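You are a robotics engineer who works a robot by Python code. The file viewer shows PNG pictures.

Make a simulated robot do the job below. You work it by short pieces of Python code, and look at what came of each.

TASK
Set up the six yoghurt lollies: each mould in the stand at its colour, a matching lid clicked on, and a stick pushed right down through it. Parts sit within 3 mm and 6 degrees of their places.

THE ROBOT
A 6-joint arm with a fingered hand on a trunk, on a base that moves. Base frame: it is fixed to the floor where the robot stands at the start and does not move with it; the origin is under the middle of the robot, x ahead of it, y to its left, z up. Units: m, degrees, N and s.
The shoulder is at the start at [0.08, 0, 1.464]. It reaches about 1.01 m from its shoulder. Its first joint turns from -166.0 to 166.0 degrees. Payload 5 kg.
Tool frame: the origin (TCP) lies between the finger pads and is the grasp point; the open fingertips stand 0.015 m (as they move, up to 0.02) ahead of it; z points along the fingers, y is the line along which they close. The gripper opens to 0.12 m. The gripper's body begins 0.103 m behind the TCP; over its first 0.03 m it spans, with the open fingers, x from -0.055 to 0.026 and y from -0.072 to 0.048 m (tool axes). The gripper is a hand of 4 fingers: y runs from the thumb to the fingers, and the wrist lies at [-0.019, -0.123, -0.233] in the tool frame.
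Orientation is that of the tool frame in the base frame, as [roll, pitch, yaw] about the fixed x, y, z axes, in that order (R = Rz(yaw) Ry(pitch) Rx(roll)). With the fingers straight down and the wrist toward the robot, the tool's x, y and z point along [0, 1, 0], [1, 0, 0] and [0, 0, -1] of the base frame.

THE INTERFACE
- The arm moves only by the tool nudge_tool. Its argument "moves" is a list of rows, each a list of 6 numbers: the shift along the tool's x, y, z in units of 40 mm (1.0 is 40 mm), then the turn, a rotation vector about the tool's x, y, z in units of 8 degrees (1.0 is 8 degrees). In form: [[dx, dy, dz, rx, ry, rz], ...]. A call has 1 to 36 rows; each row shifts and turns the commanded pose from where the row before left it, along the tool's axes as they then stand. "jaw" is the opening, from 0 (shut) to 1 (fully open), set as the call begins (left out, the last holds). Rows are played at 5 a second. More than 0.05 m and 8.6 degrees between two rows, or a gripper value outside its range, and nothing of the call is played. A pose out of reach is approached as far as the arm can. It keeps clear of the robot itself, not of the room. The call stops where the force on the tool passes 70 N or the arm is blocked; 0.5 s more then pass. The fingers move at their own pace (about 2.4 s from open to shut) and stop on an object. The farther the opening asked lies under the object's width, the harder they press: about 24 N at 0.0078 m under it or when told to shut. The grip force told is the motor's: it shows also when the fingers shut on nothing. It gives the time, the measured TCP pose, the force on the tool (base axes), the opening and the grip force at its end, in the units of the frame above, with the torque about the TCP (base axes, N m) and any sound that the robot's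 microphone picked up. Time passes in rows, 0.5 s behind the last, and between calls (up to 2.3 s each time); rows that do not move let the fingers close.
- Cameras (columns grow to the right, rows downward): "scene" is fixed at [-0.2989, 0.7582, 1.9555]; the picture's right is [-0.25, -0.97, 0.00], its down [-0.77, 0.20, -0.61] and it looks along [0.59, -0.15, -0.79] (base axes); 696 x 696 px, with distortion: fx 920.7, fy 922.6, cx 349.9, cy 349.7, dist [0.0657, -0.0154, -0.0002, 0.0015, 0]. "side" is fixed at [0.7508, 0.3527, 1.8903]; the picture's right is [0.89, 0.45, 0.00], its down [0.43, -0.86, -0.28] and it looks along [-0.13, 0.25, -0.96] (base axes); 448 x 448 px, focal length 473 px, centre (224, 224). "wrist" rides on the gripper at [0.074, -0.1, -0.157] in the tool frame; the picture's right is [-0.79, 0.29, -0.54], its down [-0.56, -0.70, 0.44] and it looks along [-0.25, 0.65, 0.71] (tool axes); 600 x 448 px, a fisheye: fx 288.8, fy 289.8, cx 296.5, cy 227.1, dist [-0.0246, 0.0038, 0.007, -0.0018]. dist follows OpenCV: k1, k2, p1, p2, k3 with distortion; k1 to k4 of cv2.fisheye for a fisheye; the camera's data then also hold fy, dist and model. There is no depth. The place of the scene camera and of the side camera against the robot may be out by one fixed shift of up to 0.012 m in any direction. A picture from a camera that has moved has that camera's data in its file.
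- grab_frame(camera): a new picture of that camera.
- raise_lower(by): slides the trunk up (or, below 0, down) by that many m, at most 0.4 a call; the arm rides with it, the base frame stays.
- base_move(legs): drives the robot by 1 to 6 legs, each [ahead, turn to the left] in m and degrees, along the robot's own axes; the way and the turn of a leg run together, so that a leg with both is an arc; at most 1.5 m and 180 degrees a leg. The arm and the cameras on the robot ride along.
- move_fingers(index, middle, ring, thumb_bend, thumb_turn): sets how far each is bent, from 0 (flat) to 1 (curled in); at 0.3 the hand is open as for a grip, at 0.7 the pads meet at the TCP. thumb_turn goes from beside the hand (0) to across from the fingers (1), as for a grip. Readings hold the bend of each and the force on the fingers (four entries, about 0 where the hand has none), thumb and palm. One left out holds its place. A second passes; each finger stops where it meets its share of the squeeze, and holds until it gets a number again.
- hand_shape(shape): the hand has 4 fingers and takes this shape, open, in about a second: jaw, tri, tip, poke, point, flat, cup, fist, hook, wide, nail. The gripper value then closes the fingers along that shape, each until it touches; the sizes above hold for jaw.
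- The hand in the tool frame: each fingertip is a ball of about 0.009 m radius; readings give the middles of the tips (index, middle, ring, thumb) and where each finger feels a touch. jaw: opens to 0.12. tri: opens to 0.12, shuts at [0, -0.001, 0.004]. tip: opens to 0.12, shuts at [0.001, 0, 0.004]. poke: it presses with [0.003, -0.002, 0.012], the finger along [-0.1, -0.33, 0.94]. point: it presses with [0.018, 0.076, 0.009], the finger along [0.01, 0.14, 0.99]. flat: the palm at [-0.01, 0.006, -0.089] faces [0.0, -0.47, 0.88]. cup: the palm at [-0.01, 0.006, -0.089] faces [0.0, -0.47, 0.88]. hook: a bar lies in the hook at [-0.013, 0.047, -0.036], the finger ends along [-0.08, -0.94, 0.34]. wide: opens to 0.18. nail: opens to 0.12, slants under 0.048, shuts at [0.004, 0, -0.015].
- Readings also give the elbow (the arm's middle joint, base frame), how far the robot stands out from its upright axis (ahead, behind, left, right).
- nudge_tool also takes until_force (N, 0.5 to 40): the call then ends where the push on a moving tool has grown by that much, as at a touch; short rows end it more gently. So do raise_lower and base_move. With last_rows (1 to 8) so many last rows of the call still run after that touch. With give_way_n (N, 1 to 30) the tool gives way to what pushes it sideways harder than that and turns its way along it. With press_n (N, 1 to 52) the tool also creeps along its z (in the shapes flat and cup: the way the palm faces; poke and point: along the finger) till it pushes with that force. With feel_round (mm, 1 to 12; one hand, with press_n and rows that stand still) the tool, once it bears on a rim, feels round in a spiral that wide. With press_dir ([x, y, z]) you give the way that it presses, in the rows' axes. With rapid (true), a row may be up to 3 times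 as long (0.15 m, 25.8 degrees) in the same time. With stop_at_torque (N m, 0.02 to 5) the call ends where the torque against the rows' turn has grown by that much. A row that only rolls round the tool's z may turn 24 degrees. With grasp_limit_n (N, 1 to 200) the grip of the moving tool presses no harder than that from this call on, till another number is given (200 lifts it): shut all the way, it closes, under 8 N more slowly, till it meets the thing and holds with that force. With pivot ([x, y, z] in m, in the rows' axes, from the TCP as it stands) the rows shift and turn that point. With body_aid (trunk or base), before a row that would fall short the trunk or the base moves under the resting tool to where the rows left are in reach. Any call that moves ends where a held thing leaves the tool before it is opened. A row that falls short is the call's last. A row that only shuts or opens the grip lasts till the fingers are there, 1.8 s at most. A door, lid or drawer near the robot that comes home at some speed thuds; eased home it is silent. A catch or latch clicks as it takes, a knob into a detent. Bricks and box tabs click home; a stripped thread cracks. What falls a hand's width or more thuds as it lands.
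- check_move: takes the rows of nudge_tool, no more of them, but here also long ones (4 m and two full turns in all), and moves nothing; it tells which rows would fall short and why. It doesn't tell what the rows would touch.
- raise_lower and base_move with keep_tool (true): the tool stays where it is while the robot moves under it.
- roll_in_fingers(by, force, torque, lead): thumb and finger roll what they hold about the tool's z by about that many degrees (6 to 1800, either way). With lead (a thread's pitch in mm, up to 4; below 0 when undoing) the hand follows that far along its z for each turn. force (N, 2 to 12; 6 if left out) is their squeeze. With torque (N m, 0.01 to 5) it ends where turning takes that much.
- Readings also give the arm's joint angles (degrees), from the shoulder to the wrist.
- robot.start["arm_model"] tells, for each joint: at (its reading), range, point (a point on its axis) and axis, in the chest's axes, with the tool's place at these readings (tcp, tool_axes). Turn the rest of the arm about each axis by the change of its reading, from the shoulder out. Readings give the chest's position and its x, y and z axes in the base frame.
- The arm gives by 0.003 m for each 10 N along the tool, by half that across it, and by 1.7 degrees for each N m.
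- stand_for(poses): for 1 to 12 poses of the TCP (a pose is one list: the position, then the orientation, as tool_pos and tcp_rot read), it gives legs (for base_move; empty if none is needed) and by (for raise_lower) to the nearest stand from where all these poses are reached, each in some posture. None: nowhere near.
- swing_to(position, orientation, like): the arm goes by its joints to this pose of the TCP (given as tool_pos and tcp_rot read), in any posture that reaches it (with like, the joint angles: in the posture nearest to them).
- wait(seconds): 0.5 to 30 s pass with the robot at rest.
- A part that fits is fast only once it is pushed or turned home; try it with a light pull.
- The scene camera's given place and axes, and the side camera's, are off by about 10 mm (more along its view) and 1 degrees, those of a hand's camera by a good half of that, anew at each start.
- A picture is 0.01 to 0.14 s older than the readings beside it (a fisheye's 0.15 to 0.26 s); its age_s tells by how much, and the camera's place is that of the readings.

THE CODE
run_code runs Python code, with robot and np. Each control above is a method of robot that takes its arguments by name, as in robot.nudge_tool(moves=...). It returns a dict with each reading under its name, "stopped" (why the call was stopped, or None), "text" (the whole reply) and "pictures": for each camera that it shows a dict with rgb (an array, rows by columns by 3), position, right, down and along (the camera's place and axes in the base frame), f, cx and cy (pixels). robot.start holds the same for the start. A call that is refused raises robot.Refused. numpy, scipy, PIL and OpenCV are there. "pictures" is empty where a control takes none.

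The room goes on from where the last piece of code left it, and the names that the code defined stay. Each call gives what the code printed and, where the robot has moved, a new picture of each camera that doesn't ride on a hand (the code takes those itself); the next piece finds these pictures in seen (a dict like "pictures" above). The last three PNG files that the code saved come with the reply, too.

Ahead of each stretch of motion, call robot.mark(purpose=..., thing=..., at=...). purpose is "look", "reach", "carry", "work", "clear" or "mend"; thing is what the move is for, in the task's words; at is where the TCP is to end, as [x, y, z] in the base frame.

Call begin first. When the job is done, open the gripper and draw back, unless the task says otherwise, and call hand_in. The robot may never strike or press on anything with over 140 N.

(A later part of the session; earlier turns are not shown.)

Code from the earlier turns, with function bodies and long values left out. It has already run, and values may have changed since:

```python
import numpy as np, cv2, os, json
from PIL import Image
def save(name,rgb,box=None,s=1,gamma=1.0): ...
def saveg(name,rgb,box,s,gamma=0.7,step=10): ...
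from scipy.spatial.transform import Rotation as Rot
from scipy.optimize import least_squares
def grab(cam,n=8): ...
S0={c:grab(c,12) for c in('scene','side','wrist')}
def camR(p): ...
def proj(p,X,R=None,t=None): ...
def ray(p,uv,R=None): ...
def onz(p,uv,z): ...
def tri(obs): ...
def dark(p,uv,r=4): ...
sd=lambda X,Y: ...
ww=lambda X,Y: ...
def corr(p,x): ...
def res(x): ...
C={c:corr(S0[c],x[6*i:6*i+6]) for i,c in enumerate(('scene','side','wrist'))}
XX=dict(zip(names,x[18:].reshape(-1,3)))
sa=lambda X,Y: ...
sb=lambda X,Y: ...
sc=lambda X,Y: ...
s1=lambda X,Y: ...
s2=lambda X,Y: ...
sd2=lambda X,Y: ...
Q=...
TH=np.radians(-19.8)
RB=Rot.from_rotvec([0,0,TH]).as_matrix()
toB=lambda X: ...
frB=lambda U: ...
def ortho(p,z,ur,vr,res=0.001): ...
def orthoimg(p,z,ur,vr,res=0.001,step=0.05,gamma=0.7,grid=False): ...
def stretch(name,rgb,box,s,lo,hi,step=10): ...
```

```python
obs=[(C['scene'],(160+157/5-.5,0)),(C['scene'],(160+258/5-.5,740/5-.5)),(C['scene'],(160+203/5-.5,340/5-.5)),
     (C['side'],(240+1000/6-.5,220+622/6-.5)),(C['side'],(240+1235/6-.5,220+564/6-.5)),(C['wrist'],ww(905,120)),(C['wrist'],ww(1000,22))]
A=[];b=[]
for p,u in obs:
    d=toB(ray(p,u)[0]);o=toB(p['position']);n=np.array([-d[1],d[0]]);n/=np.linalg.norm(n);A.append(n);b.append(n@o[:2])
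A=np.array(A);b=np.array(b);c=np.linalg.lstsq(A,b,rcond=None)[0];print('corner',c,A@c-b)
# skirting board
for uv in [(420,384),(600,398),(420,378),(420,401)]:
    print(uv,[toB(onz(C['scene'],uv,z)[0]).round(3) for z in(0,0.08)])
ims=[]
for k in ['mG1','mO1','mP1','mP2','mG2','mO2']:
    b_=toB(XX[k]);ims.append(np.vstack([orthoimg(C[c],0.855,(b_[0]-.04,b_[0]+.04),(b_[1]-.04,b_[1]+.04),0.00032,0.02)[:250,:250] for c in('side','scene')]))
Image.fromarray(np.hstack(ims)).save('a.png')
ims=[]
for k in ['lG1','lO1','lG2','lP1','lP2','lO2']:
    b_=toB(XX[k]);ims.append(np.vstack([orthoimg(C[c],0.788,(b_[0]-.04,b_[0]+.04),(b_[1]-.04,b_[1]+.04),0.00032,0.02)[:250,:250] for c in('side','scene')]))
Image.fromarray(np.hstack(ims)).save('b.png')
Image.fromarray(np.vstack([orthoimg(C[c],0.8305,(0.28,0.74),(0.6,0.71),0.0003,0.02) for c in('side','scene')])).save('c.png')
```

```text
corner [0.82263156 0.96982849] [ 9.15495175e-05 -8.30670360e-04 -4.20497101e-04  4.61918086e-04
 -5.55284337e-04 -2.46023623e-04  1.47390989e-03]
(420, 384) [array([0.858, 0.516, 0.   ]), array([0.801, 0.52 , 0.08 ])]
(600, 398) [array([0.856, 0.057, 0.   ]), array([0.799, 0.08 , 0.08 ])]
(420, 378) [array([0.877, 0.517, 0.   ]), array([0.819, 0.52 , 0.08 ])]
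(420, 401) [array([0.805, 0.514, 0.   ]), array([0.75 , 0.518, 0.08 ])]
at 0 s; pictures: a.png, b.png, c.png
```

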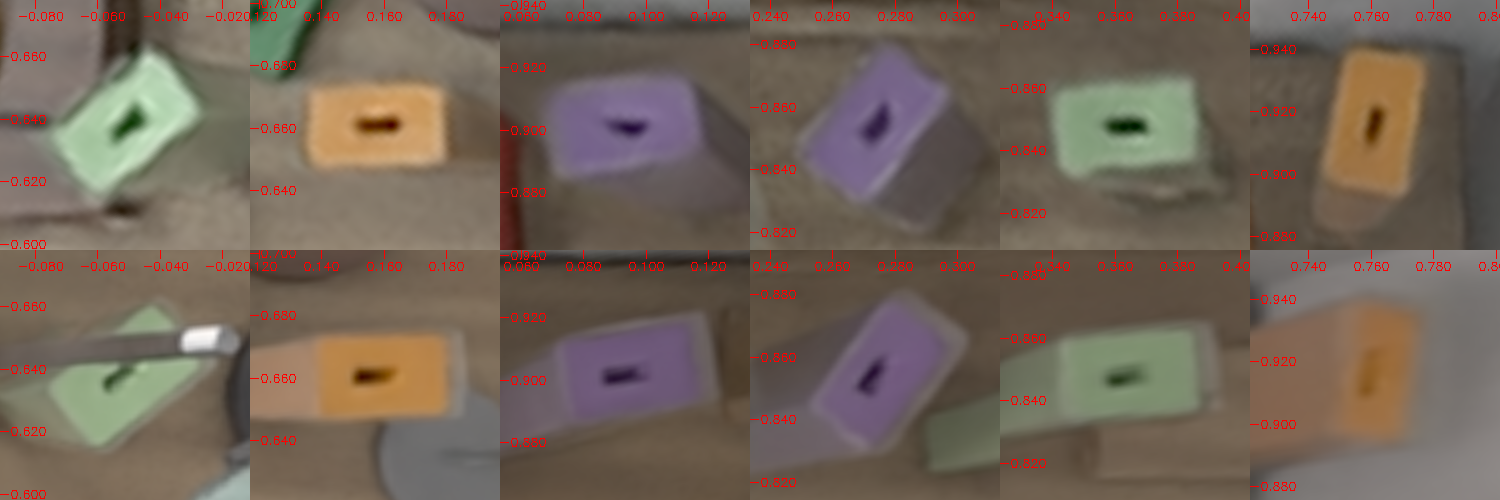

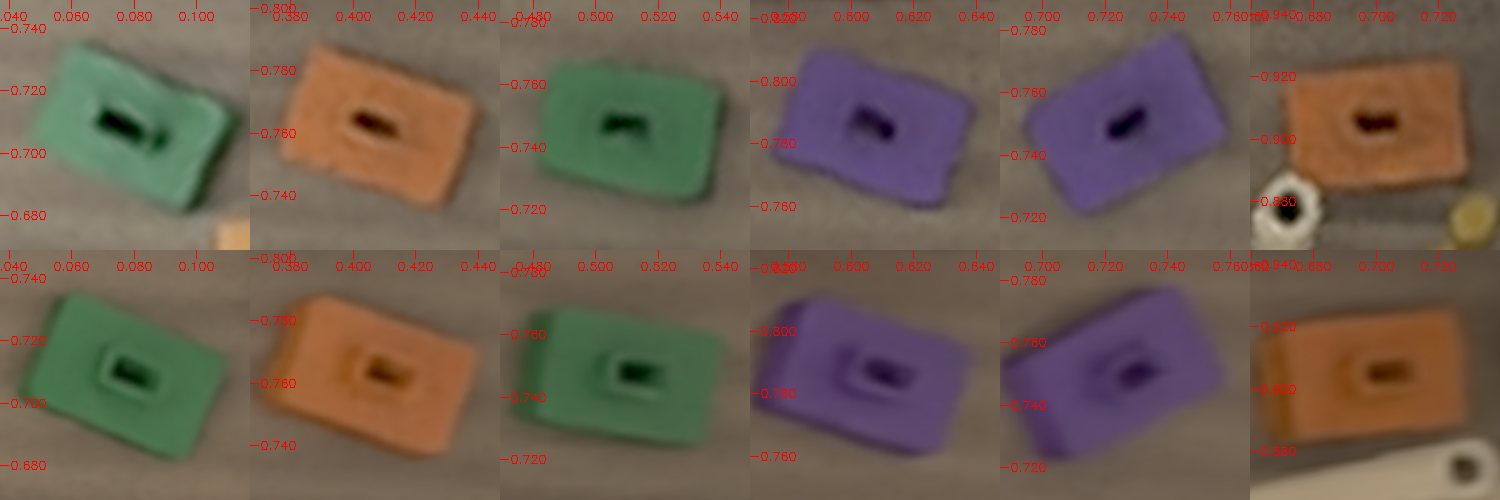

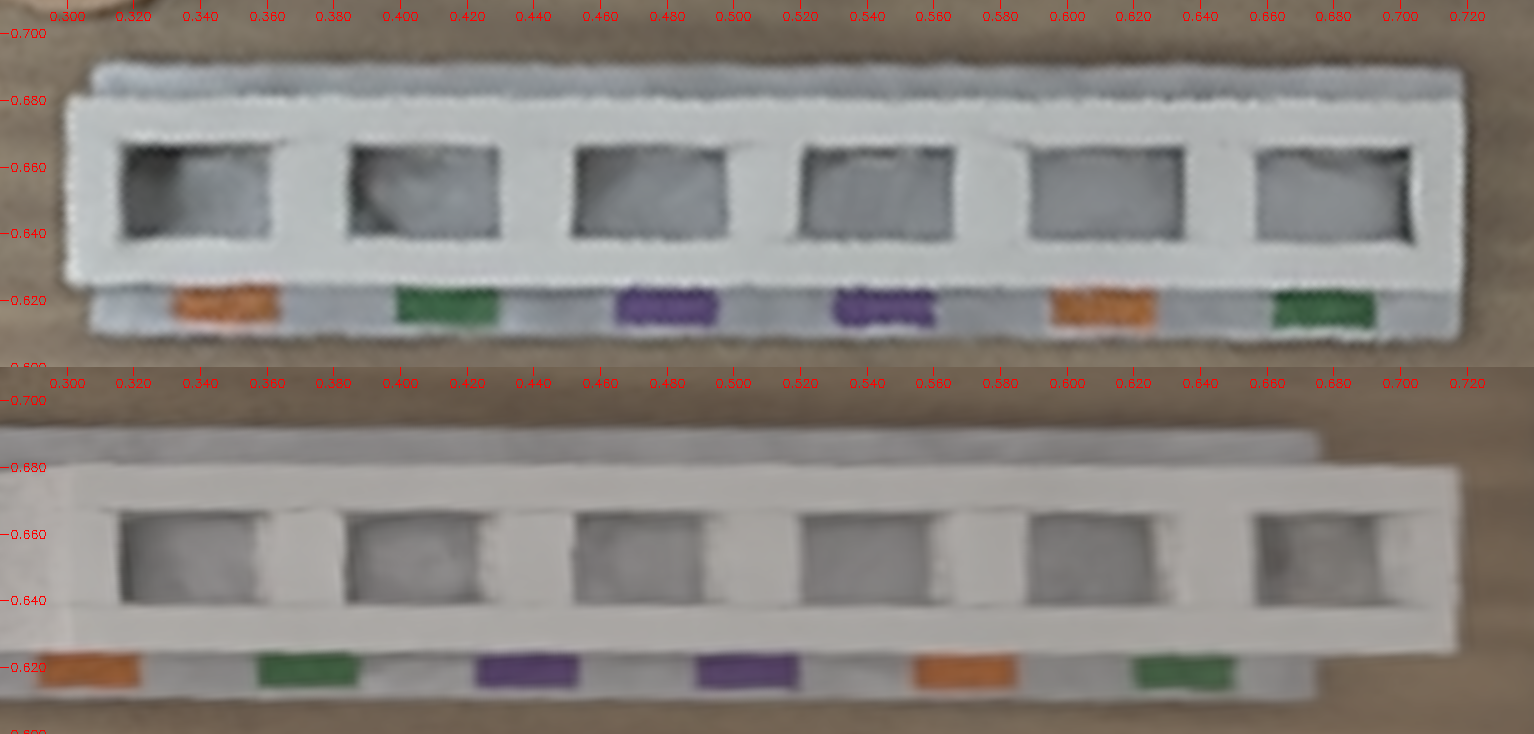

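```python
AM=robot.start['arm_model']
JI=[0,1,3,4,5,6]
q0=np.array(AM['at']);PT=np.array(AM['point']);AX=np.array(AM['axis']);RG=np.array(AM['range'])
T0=np.eye(4);T0[:3,:3]=np.array(AM['tool_axes']).T;T0[:3,3]=AM['tcp']
def fk(q6):
    T=np.eye(4);pts=[]
    for j,q in zip(JI,q6):
        pts.append(T[:3,:3]@PT[j]+T[:3,3])
        R=Rot.from_rotvec(AX[j]/np.linalg.norm(AX[j])*np.radians(q-q0[j])).as_matrix()
        A=np.eye(4);A[:3,:3]=R;A[:3,3]=PT[j]-R@PT[j];T=T@A
    return T@T0,np.array(pts)
def ik(p,R,chest,seed):
    # all in bench frame; chest=(u,v,z,heading deg)
    Rc=Rot.from_euler('z',chest[3],degrees=True).as_matrix()
    pl=Rc.T@(np.array(p)-chest[:3]);Rl=Rc.T@R
    def f(q):
        T,_=fk(q);return np.r_[T[:3,3]-pl,0.2*Rot.from_matrix(Rl.T@T[:3,:3]).as_rotvec()]
    s=least_squares(f,np.clip(seed,RG[JI,0]+.1,RG[JI,1]-.1),bounds=(RG[JI,0],RG[JI,1]))
    pts=fk(s.x)[1]@Rc.T+chest[:3]
    return s.x,np.linalg.norm(s.fun),pts
def ori(yaw,ax=0,ay=0):
    # bench frame: tool y at 'yaw' degrees, z down; ax>0 leans the hand back to the thumb side; ay>0 leans it to the index (+x) side
    y=np.array([np.cos(np.radians(yaw)),np.sin(np.radians(yaw)),0]);z=np.array([0,0,-1.]);R=np.c_[np.cross(y,z),y,z]
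    return R@Rot.from_euler('y',-ay,degrees=True).as_matrix()@Rot.from_euler('x',-ax,degrees=True).as_matrix()
print(ori(90,15,0)[:,2],ori(90,0,15)[:,2])
tests={'mG1':((-.051,.638,.845),ori(129)),'mO1':((.157,.661,.845),ori(91)),'mP1':((.093,.90,.845),ori(100,8)),'mP2':((.274,.854,.845),ori(143)),
'mO2':((.761,.916,.845),ori(-7,0,-20)),'mO2up':((.761,.9,.97),ori(-7,0,-20)),'lO2':((.70,.904,.785),ori(93)),'st1':((.2,.924,.875),ori(90,12)),'s1':((.339,.652,.85),ori(90)),'s1up':((.339,.652,.98),ori(90)),'s3up':((.475,.652,.98),ori(90)),'s6':((.679,.652,.85),ori(90)),'s5u':((.611,.652,.94),ori(0,0,-20)),'lG1':((.077,.709,.785),ori(68))}
def base_after(a,t):
    h0=np.radians(19.8);tt=np.radians(t)
    ch=a if abs(t)<1e-6 else 2*a/tt*np.sin(tt/2)
    return np.array([ch*np.cos(h0+tt/2),ch*np.sin(h0+tt/2)]),19.8+t
for a,t,z in((0.4,0,1.3),(0.39,20,1.33),(0.39,30,1.33)):
    b,h=base_after(a,t);ch=np.array([*b,z,h]);print('base',ch.round(3))
    for k,(p,R) in tests.items():
        q,e,pts=ik(p,R,ch,[-60,30,70,0,-70,0]);print('  ',k,q.round(0),round(e,4),'elbow',pts[2].round(2))
```

```text
[ 1.58480958e-17  2.58819045e-01 -9.65925826e-01] [ 2.58819045e-01 -1.58480958e-17 -9.65925826e-01]
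base [ 0.376  0.135  1.3   19.8  ]
   mG1 [-116.   31.   84.   -4.  -78.    7.] 0.0 elbow [0.28 0.33 0.97]
   mO1 [-106.   18.  106.  -20.  -92.   29.] 0.0 elbow [0.36 0.29 0.92]
   mP1 [-98.  47.  50. -15. -55.  22.] 0.0 elbow [0.3  0.45 1.05]
   mP2 [-76.  42.  64.  27. -80. -45.] 0.0 elbow [0.42 0.46 1.02]
   mO2 [-56.  54.  36. -37. -70.  96.] 0.0 elbow [0.54 0.5  1.1 ]
   mO2up [-55.  53.  59. -34. -88.  82.] 0.0 elbow [0.54 0.5  1.09]
   lO2 [-46.  51.  36.  19. -55. -33.] 0.0 elbow [0.59 0.47 1.07]
   st1 [-92.  42.  64. -18. -60.  24.] 0.0 elbow [0.34 0.44 1.02]
   s1 [-84.   7. 122.  -9. -92.  11.] 0.0 elbow [0.43 0.25 0.9 ]
   s1up [ -84.   21.  130.   -9. -115.    7.] 0.0 elbow [0.41 0.34 0.93]
   s3up [ -64.   20.  132.    4. -115.   -3.] 0.0005 elbow [0.47 0.34 0.93]
   s6 [-36.  15. 110.  20. -93. -27.] 0.0 elbow [0.53 0.28 0.92]
   s5u [ -65.   15.  125.  -38. -111.   68.] 0.0 elbow [0.47 0.31 0.92]
   lG1 [-114.   32.   72.  -33.  -87.   62.] 0.0 elbow [0.28 0.34 0.97]
base [ 0.337  0.193  1.33  39.8  ]
   mG1 [-99.  17. 101.  -6. -82.   9.] 0.0 elbow [0.28 0.35 0.95]
   mO1 [-87.   3. 120. -21. -91.  29.] 0.0 elbow [0.36 0.29 0.93]
   mP1 [-77.  29.  78. -13. -64.  18.] 0.0 elbow [0.29 0.45 0.99]
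   mP2 [-52.  27.  84.  28. -87. -47.] 0.0 elbow [0.39 0.47 0.99]
   mO2 [-29.  40.  59. -33. -73.  85.] 0.0 elbow [0.5  0.52 1.04]
   mO2up [-28.  42.  77. -31. -90.  74.] 0.0 elbow [0.51 0.52 1.05]
   lO2 [-19.  40.  53.  22. -63. -39.] 0.0 elbow [0.55 0.49 1.04]
   st1 [-69.  26.  87. -16. -66.  19.] 0.0 elbow [0.33 0.45 0.98]
   s1 [-58.  -7. 132.  -5. -88.   7.] 0.0 elbow [0.4  0.23 0.92]
   s1up [ -58.    8.  144.   -5. -115.    4.] 0.0 elbow [0.39 0.34 0.93]
   s3up [ -32.    9.  142.   12. -115.  -10.] 0.0001 elbow [0.43 0.34 0.93]
   s6 [ -4.  10. 113.  26. -94. -38.] 0.0 elbow [0.47 0.32 0.94]
   s5u [ -34.    4.  134.  -31. -105.   63.] 0.0 elbow [0.42 0.31 0.93]
   lG1 [-96.  17.  91. -34. -91.  62.] 0.0 elbow [0.29 0.35 0.95]
base [ 0.317  0.22   1.33  49.8  ]
   mG1 [-90.  11. 110.  -7. -84.  10.] 0.0 elbow [0.28 0.35 0.94]
   mO1 [-77.  -3. 127. -20. -92.  29.] 0.0 elbow [0.36 0.29 0.92]
   mP1 [-66.  23.  89. -12. -68.  16.] 0.0 elbow [0.28 0.45 0.97]
   mP2 [-38.  22.  93.  29. -91. -48.] 0.0 elbow [0.37 0.47 0.97]
   mO2 [-15.  36.  66. -30. -74.  80.] 0.0 elbow [0.48 0.53 1.02]
   mO2up [-14.  39.  83. -29. -90.  70.] 0.0 elbow [0.49 0.54 1.04]
   lO2 [ -5.  37.  59.  24. -67. -43.] 0.0 elbow [0.53 0.5  1.03]
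   st1 [-58.  20.  96. -14. -69.  17.] 0.0 elbow [0.32 0.45 0.96]
   s1 [-42. -13. 137.  -1. -87.   2.] 0.0 elbow [0.37 0.23 0.92]
   s1up [ -42.    4.  147.   -1. -115.    1.] 0.0168 elbow [0.37 0.35 0.93]
   s3up [ -13.    5.  146.   18. -115.  -14.] 0.0052 elbow [0.4  0.35 0.93]
   s6 [ 13.   9. 113.  29. -97. -43.] 0.0 elbow [0.45 0.34 0.93]
   s5u [ -17.    1.  138.  -27. -104.   58.] 0.0 elbow [0.39 0.32 0.92]
   lG1 [-86.  10. 100. -34. -94.  61.] 0.0 elbow [0.29 0.36 0.94]
at 0 s; pictures: none, as the robot has not moved
```

```python
from scipy.spatial.transform import Slerp
last=robot.start
def pose(r=None):
    r=last if r is None else r
    return toB(r['tool_pos']),RB.T@Rot.from_euler('xyz',r['tcp_rot'],degrees=True).as_matrix()
def dense(wps,rad):
    ps=[np.array(w[0],float) for w in wps];Rs=Rot.from_matrix([w[1] for w in wps]);n=len(ps)
    sl=Slerp(np.arange(n),Rs);ts=[];pp=[]
    L=[max(np.linalg.norm(ps[i+1]-ps[i]),1e-6) for i in range(n-1)]
    rad=[rad]*n if np.isscalar(rad) else [0]+list(rad)+[0]
    a=[0]*n;b=[0]*n
    for i in range(1,n-1): a[i]=min(rad[i]/L[i-1],0.5 if i>1 else 0.9);b[i]=min(rad[i]/L[i],0.5 if i<n-2 else 0.9)
    lin=lambda t:ps[min(int(t),n-2)]+(t-min(int(t),n-2))*(ps[min(int(t),n-2)+1]-ps[min(int(t),n-2)])
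    for i in range(n-1):
        for t in np.linspace(i+b[i],i+1-a[i+1],60,endpoint=(i==n-2)): ts.append(t);pp.append(lin(t))
        if i<n-2:
            t0,t1=i+1-a[i+1],i+1+b[i+1]
            for s in np.linspace(0,1,30,endpoint=False):
                ts.append((1-s)**2*t0+2*s*(1-s)*(i+1)+s*s*t1);pp.append((1-s)**2*lin(t0)+2*s*(1-s)*ps[i+1]+s*s*lin(t1))
    return np.array(pp),sl(np.clip(ts,0,n-1))
def plan(wps,v=0.18,acc=0.35,rad=0.03,start=None,v0=0.02,v1=0.015):
    st=pose() if start is None else start
    pp,RR=dense([st]+list(wps),rad)
    ds=np.maximum(np.linalg.norm(np.diff(pp,axis=0),axis=1),np.degrees((RR[:-1].inv()*RR[1:]).magnitude())*0.18/39)+1e-9
    s=np.r_[0,np.cumsum(ds)]
    vv=np.minimum(v,np.minimum(np.sqrt(v0**2+2*acc*s),np.sqrt(v1**2+2*acc*(s[-1]-s))))
    t=np.r_[0,np.cumsum(ds/((vv[1:]+vv[:-1])/2))];N=max(1,int(np.ceil(t[-1]/0.2)))
    tt=np.linspace(0,t[-1],N+1);tt[-1]=t[-1]
    P_=np.c_[[np.interp(tt,t,pp[:,i]) for i in range(3)]].T;R_=Slerp(t,RR)(tt).as_matrix()
    return P_,R_
def rows(P_,R_):
    return [list(map(float,np.r_[R_[i].T@(P_[i+1]-P_[i])/0.04,np.degrees(Rot.from_matrix(R_[i].T@R_[i+1]).as_rotvec())/8])) for i in range(len(P_)-1)]
def ang(R):
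    z=R[:,2];y=R[:,1];return np.round([np.degrees(np.arctan2(y[1],y[0])),np.degrees(np.arcsin(z[0])),np.degrees(np.arcsin(z[1]))],1)
LOG=[]
def show(r):
    global last
    last=r;p,R=pose(r);LOG.append(r['text'])
    print('t',r['t'],'p',p.round(4),'yaw,zu,zv',ang(R),'F',toB(r['ft_force']).round(1),'w',r['grip_width'],'gf',r['grip_force'],'ff',r['finger forces'],'stop',r['stopped'])
    known=('t:','tool_pos','tcp_rot','ft_force','ft_torque','grip_','shape','bend','finger forces','fingertips','joint angles','elbow','trunk','robot x','stands out','chest')
    for l in r['text'].split('\n'):
        if l.strip() and not l.startswith(known): print('   |',l)
    return r
def mark(purpose,thing,p): robot.mark(purpose=purpose,thing=thing,at=[round(float(a),4) for a in frB(p)])
def go(wps,v=0.18,acc=0.35,rad=0.03,hold=0,start=None,**kw):
    global cmd
    P_,R_=plan(wps,v,acc,rad,start);m=rows(P_,R_)+[[0]*6]*hold
    assert len(m)<=36,len(m)
    r=show(robot.nudge_tool(moves=m,**kw));p,R=pose()
    print('   rows',len(m),'err mm',((p-P_[-1])*1000).round(1),'deg',np.degrees(Rot.from_matrix(R_[-1].T@R).as_rotvec()).round(2),'q',r['joint angles'])
    cmd=(P_[-1],R_[-1])
    return r
def chk(wps,start=None,**kw):
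    P_,R_=plan(wps,start=start,**kw);print(len(P_)-1,robot.check_move(moves=rows(P_,R_))['text'])
SH={}
def snap(name,n=6,cams=('wrist','scene','side')):
    SH[name]={c:grab(c,n) for c in cams};SH[name]['r']=last;SH[name]['pose']=pose();return SH[name]
SH['start']=dict(S0,r=robot.start,pose=pose())
b,h=base_after(0.39,20)
pre=Rot.from_euler('z',-20,degrees=True).apply([0.157-b[0],0.655-b[1],0])+[0,0,1.01];print(pre)
chk([(pre,ori(71))])
```

```text
[-0.01080599  0.4957563   1.01      ]
9 every row is in reach
fingertips at the last pose, as now bent (base frame): [[0.195, 0.529, 1.006], [0.212, 0.516, 1.005], [0.23, 0.502, 1.01], [0.115, 0.417, 1.008]]
at 0 s; pictures: scene, side
```

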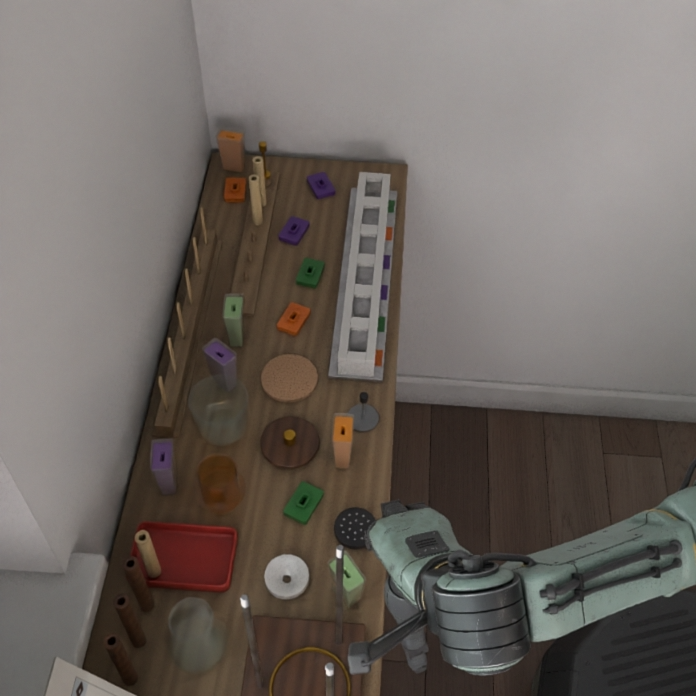

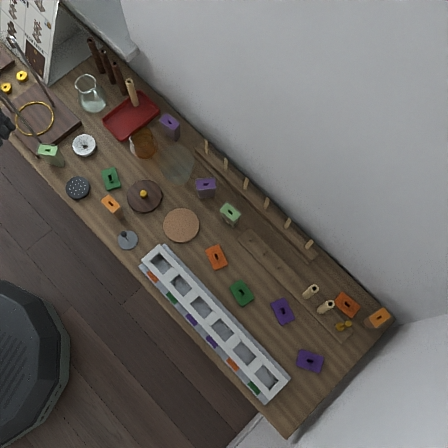

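```python
mark('reach','orange mould',[0.157,0.661,0.845])
r=show(robot.hand_shape(shape='tip'));print(r['fingertips'],r['bend'])
r=go([(pre,ori(71))],jaw=0.42);print(r['fingertips'],r['bend'])
s=snap('pre')
save('a.png',s['wrist']['rgb'].clip(0,255).astype(np.uint8),None,2,0.8)
saveg('b.png',s['scene']['rgb'],(380,380,660,640),4)
```

```text
t 0.9 p [-0.1311  0.5803  0.9951] yaw,zu,zv [19.8  0.1  0. ] F [0.6 0.3 0.7] w 0.116 gf 0.1 ff [0.0, 0.0, 0.0, 0.0, 0.1, 0.0] stop None
[[-0.0001, 0.0642, 0.0048], [-0.0121, -0.0037, -0.0502], [-0.0332, -0.0097, -0.0632], [0.0, -0.0705, 0.0027]] [0.32, 0.9, 0.94, 0.3, 0.97]
t 3.2 p [-0.0104  0.4962  1.0102] yaw,zu,zv [70.9 -0.3  0.1] F [0.4 0.  0.2] w 0.0505 gf 0.1 ff [0.1, 0.0, 0.1, 0.0, 0.0, 0.1] stop None
   | joints allow a turn about the tool's z of: [40.0, -100.0]
   rows 9 err mm [0.4 0.5 0.2] deg [-0.   0.3  0.1] q [-87.2, 4.9, 0.0, 123.6, -20.7, -96.8, 27.7]
[[-0.0001, 0.0338, 0.0052], [-0.012, -0.0033, -0.055], [-0.0332, -0.0089, -0.0661], [-0.0002, -0.0356, 0.003]] [0.53, 0.93, 0.95, 0.52, 1.0]
at 3 s; pictures: scene, side, a.png, b.png
```

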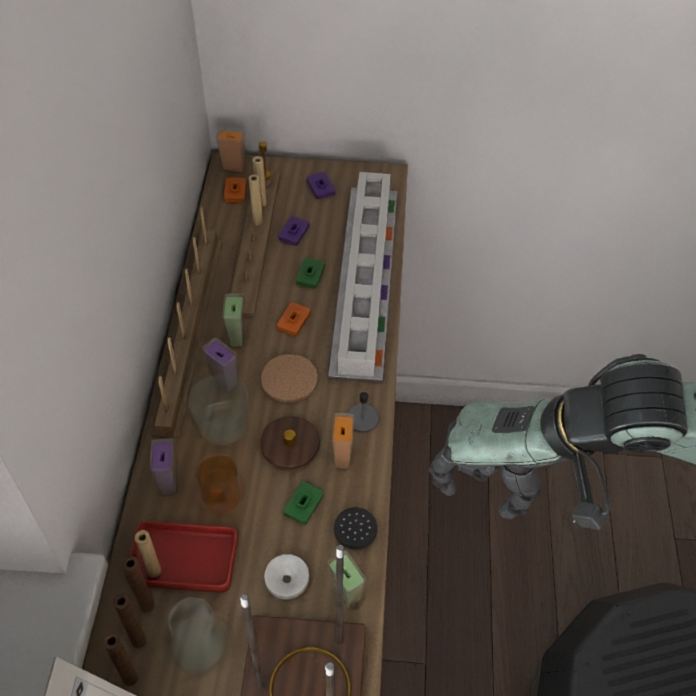

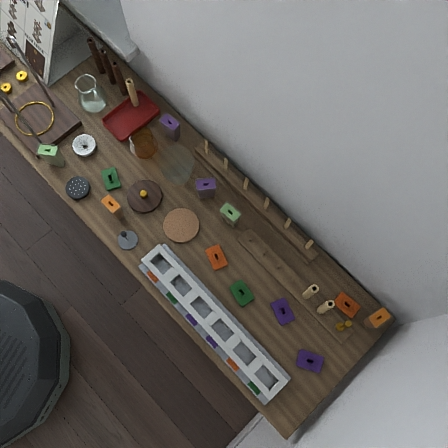

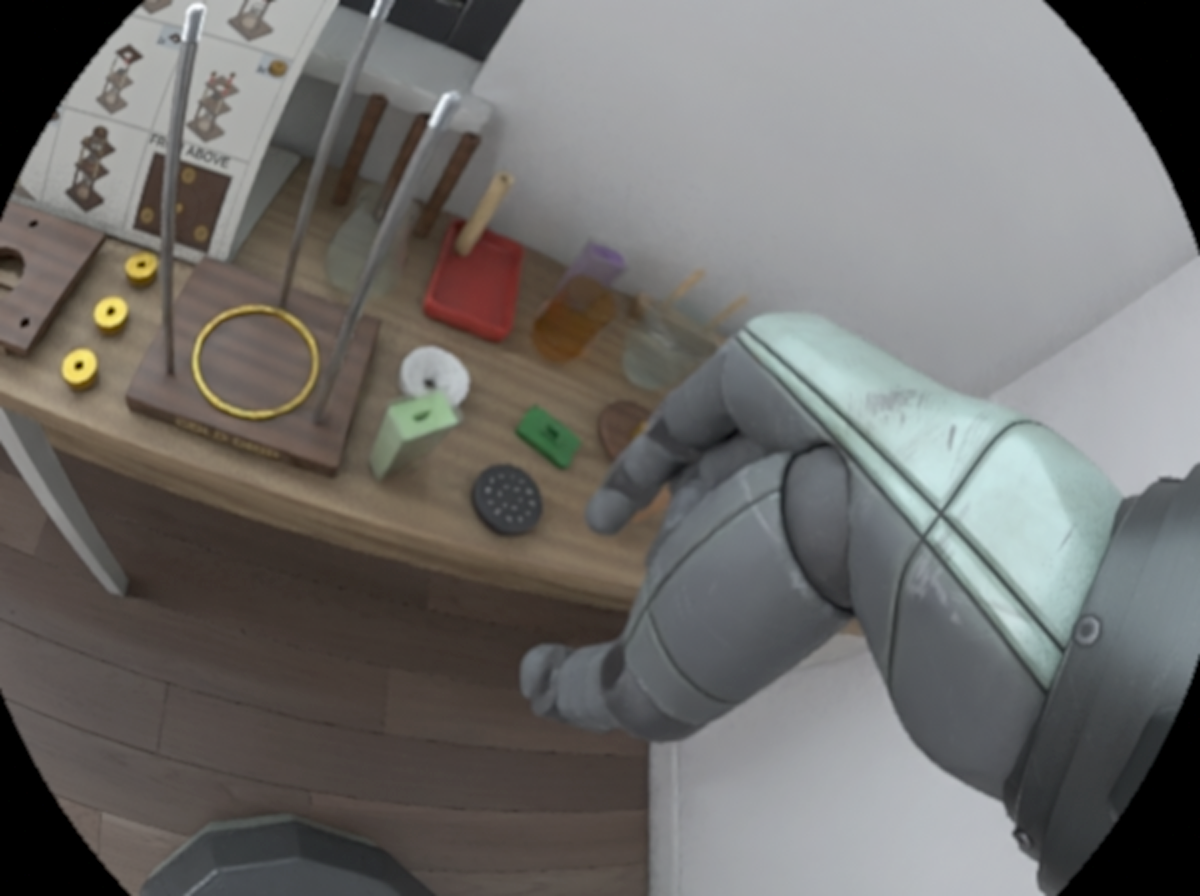

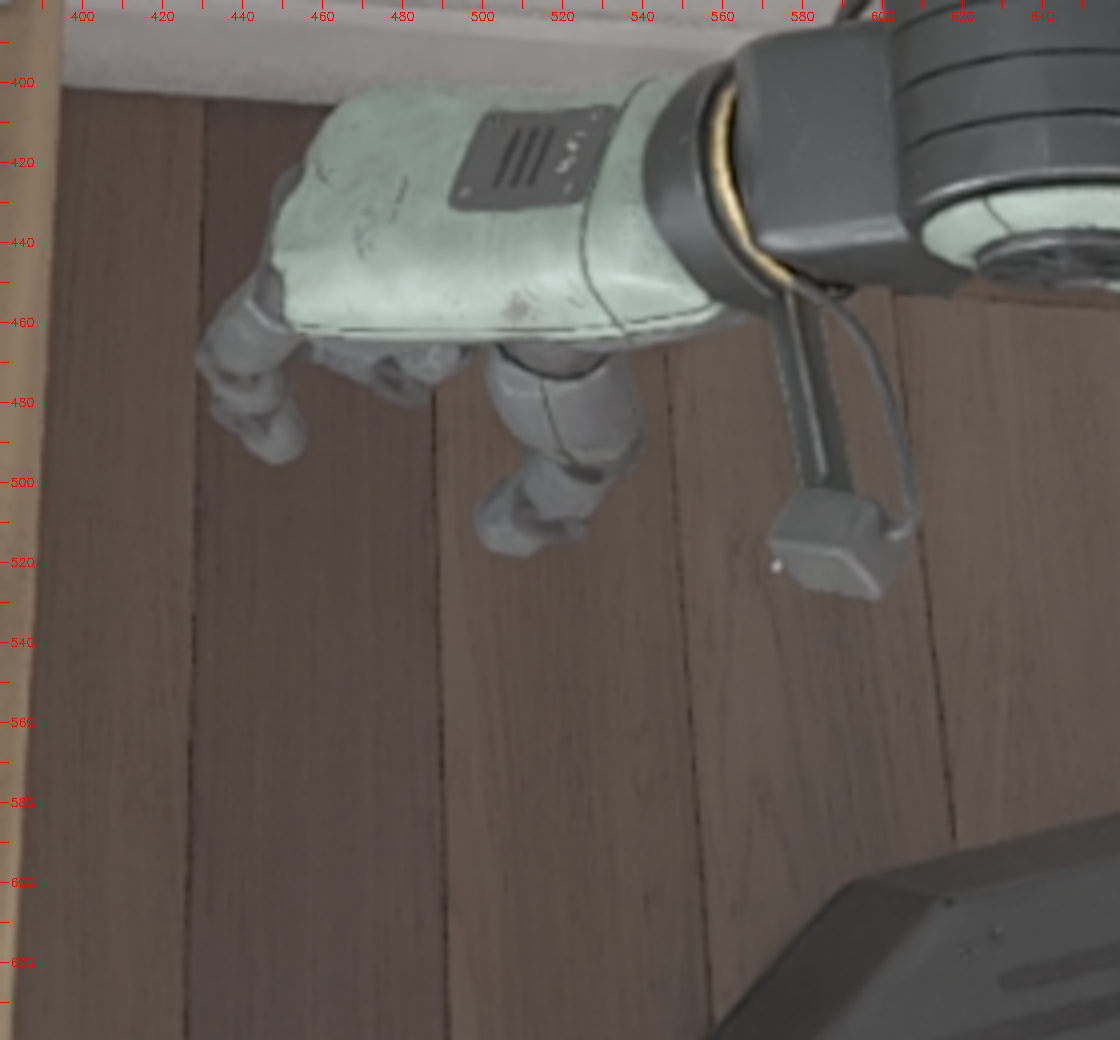

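```python
r=show(robot.base_move(legs=[[0.39,20]]));print(r['text'])
s=snap('base')
save('a.png',s['wrist']['rgb'].clip(0,255).astype(np.uint8),None,2,0.8)
saveg('b.png',s['scene']['rgb'],(250,230,530,490),4)
saveg('c.png',s['side']['rgb'],(0,120,200,340),5)
```

```text
t 6.2 p [0.1563 0.656  1.0096] yaw,zu,zv [90.9 -0.1 -0.3] F [-0.3 -1.4 -0.6] w 0.0505 gf 0.1 ff [0.0, 0.0, 0.0, 0.0, 0.1, 0.0] stop None
t: 6.2
tool_pos: [0.3693, 0.5643, 1.0096]
tcp_rot: [-179.7, -0.1, 161.1]
ft_force: [-0.8, -1.2, -0.6]
ft_torque: [-0.07, 0.03, 0.0]
grip_width: 0.0505
grip_force: 0.1
shape: tip
bend: [0.53, 0.93, 0.95, 0.52, 1.0]
finger forces: [0.0, 0.0, 0.0, 0.0, 0.1, 0.0]
fingertips: [[-0.0001, 0.0338, 0.0052], [-0.012, -0.0033, -0.055], [-0.0332, -0.0089, -0.0661], [-0.0002, -0.0356, 0.003]]
joint angles: [-87.3, 5.0, 0.0, 123.6, -20.9, -96.9, 27.9]
elbow: [0.4353, 0.1637, 1.0619]
trunk travel left (down, up): [-0.743, 0.097]
robot x, y, heading: [0.3811, 0.069, 20.2]
stands out: [0.296, 0.296, 0.528, 0.338]
chest position: [0.3837, 0.0677, 1.4644]
chest axes: [[0.9393, 0.3431, -0.0009], [-0.3431, 0.9393, -0.0002], [0.0008, 0.0005, 1.0]]
at 6 s; pictures: scene, side, a.png, b.png, c.png
```

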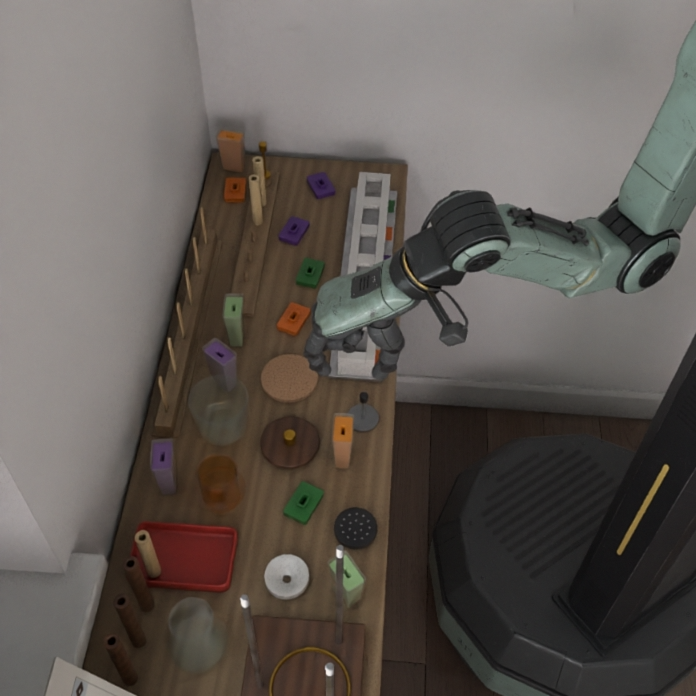

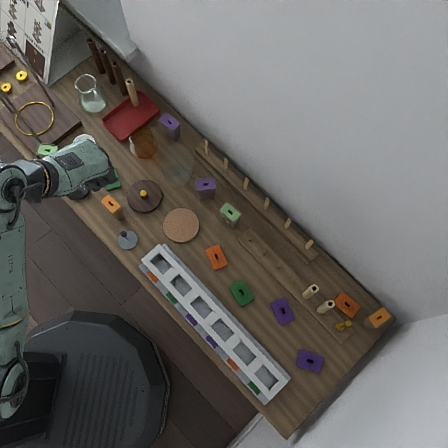

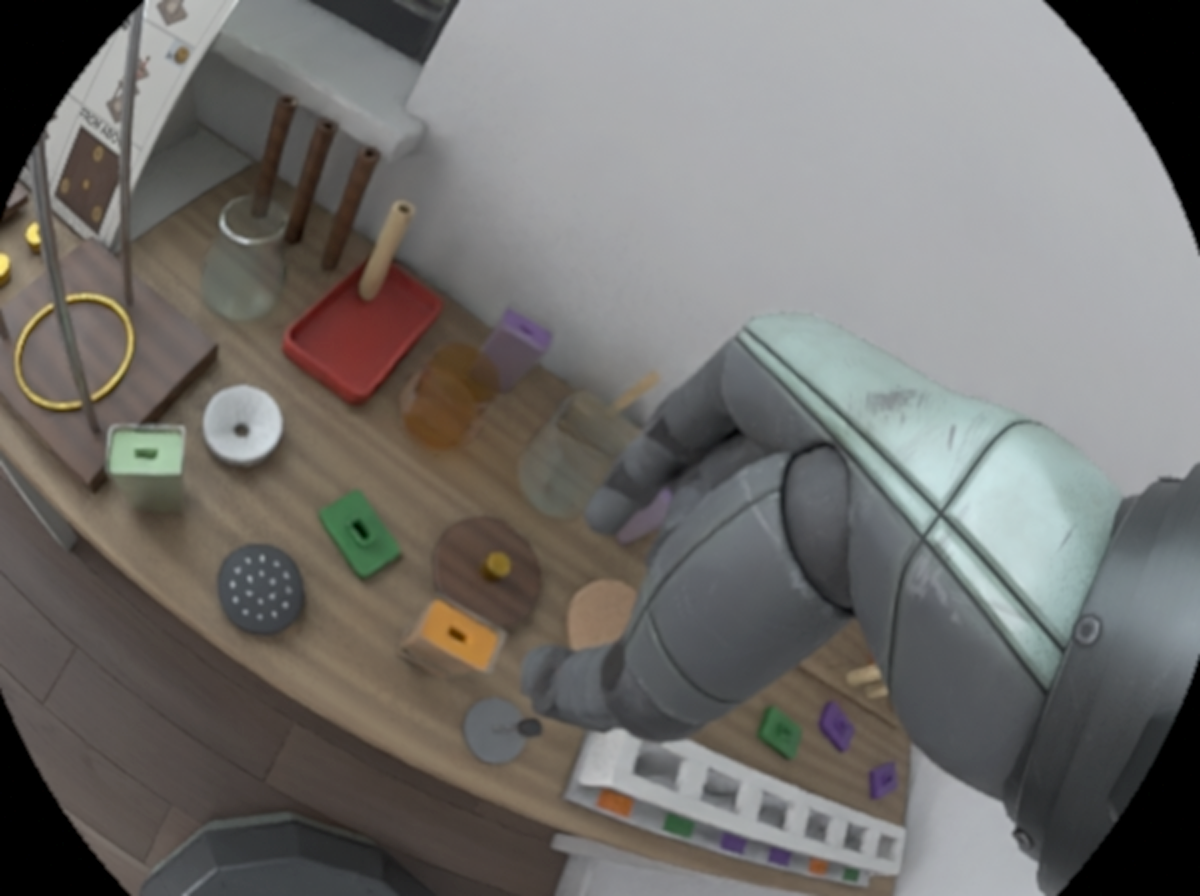

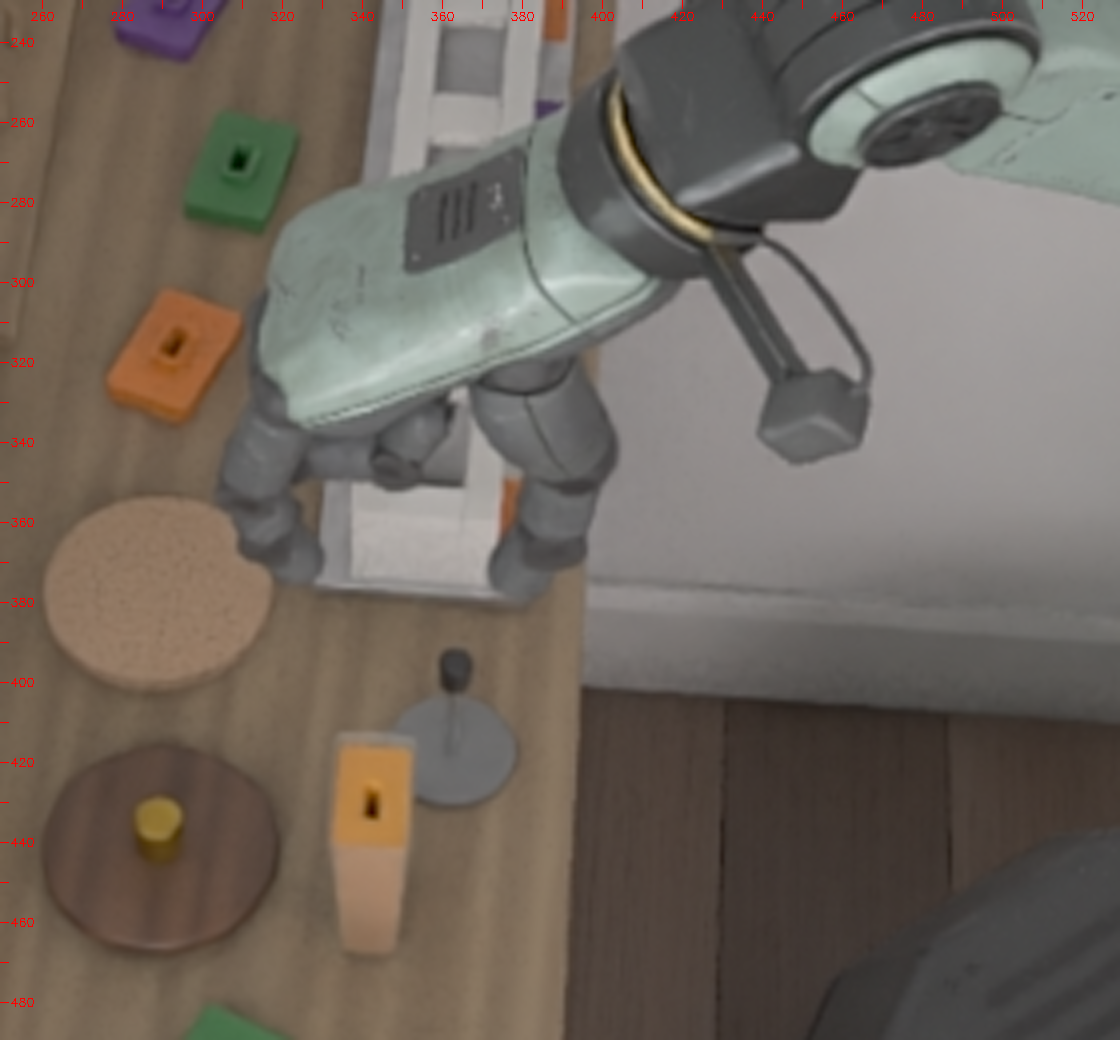

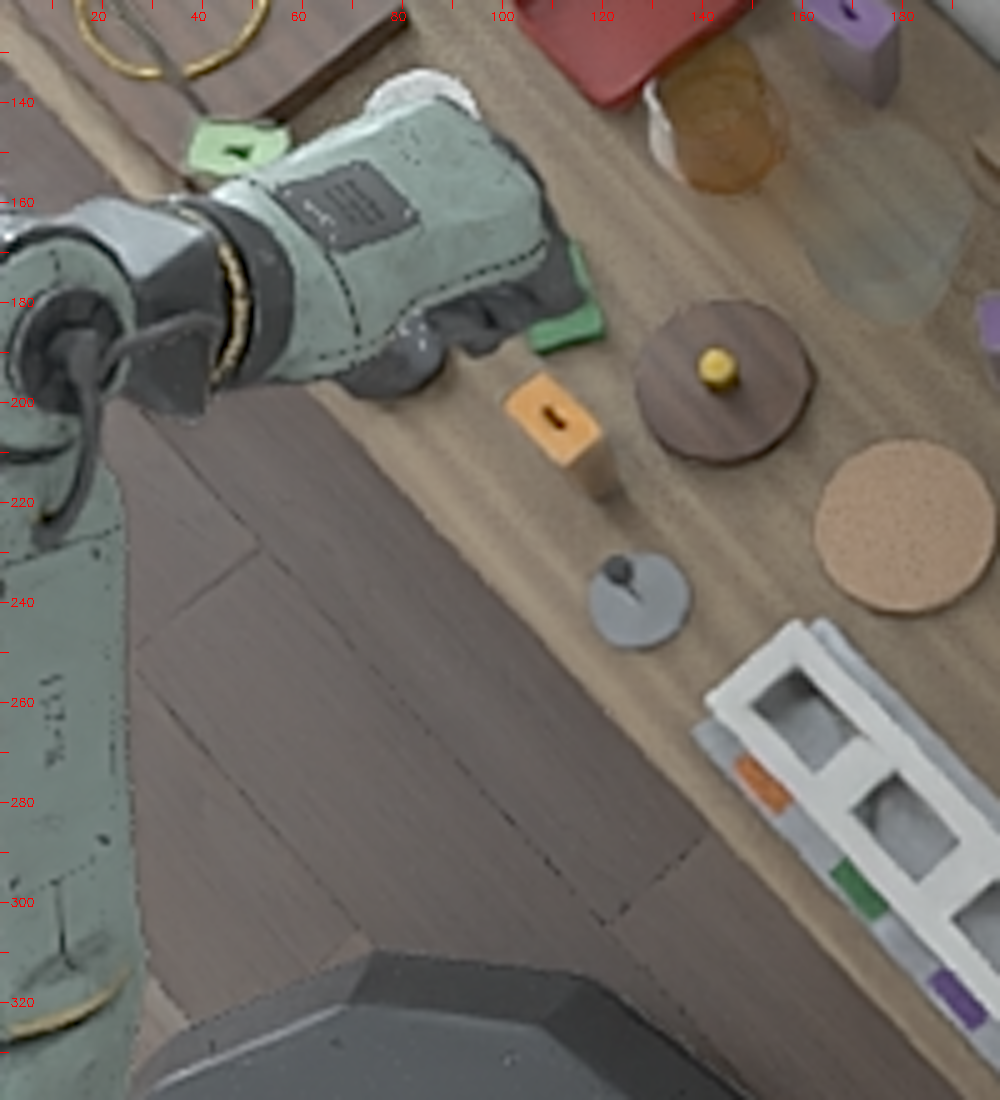

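```python
r=show(robot.raise_lower(by=-0.095))
s=snap('low')
save('a.png',s['wrist']['rgb'].clip(0,255).astype(np.uint8),None,2,0.8)
saveg('b.png',s['scene']['rgb'],(270,280,490,490),5)
print(s['wrist']['position'],r['tool_pos'],r['tcp_rot'])
for n in SH:
    w=SH[n]['wrist'];p,R=SH[n]['pose'];print(n,(R.T@(toB(w['position'])-p)).round(4),(R.T@RB.T@camR(w)).round(4).ravel())
```

```text
t 7.9 p [0.1561 0.655  0.9163] yaw,zu,zv [90.9 -0.1 -0.2] F [0.8 0.6 0.5] w 0.0505 gf 0.0 ff [0.0, 0.0, 0.1, 0.0, 0.1, 0.0] stop None
[0.2671 0.4943 1.0739] [0.3687, 0.5634, 0.9163] [-179.8, -0.1, 161.1]
start [ 0.0744 -0.0996 -0.1562] [-0.7894 -0.5592 -0.2531  0.2883 -0.7018  0.6514 -0.5419  0.4412  0.7153]
pre [ 0.0735 -0.0995 -0.1555] [-0.7882 -0.561  -0.2531  0.2909 -0.702   0.65   -0.5423  0.4387  0.7165]
base [ 0.0724 -0.1007 -0.1574] [-0.79   -0.5594 -0.2508  0.2872 -0.6992  0.6547 -0.5416  0.4452  0.713 ]
low [ 0.074  -0.0988 -0.1571] [-0.7907 -0.5583 -0.2513  0.2853 -0.6992  0.6556 -0.5417  0.4467  0.7121]
at 8 s; pictures: scene, side, a.png, b.png
```

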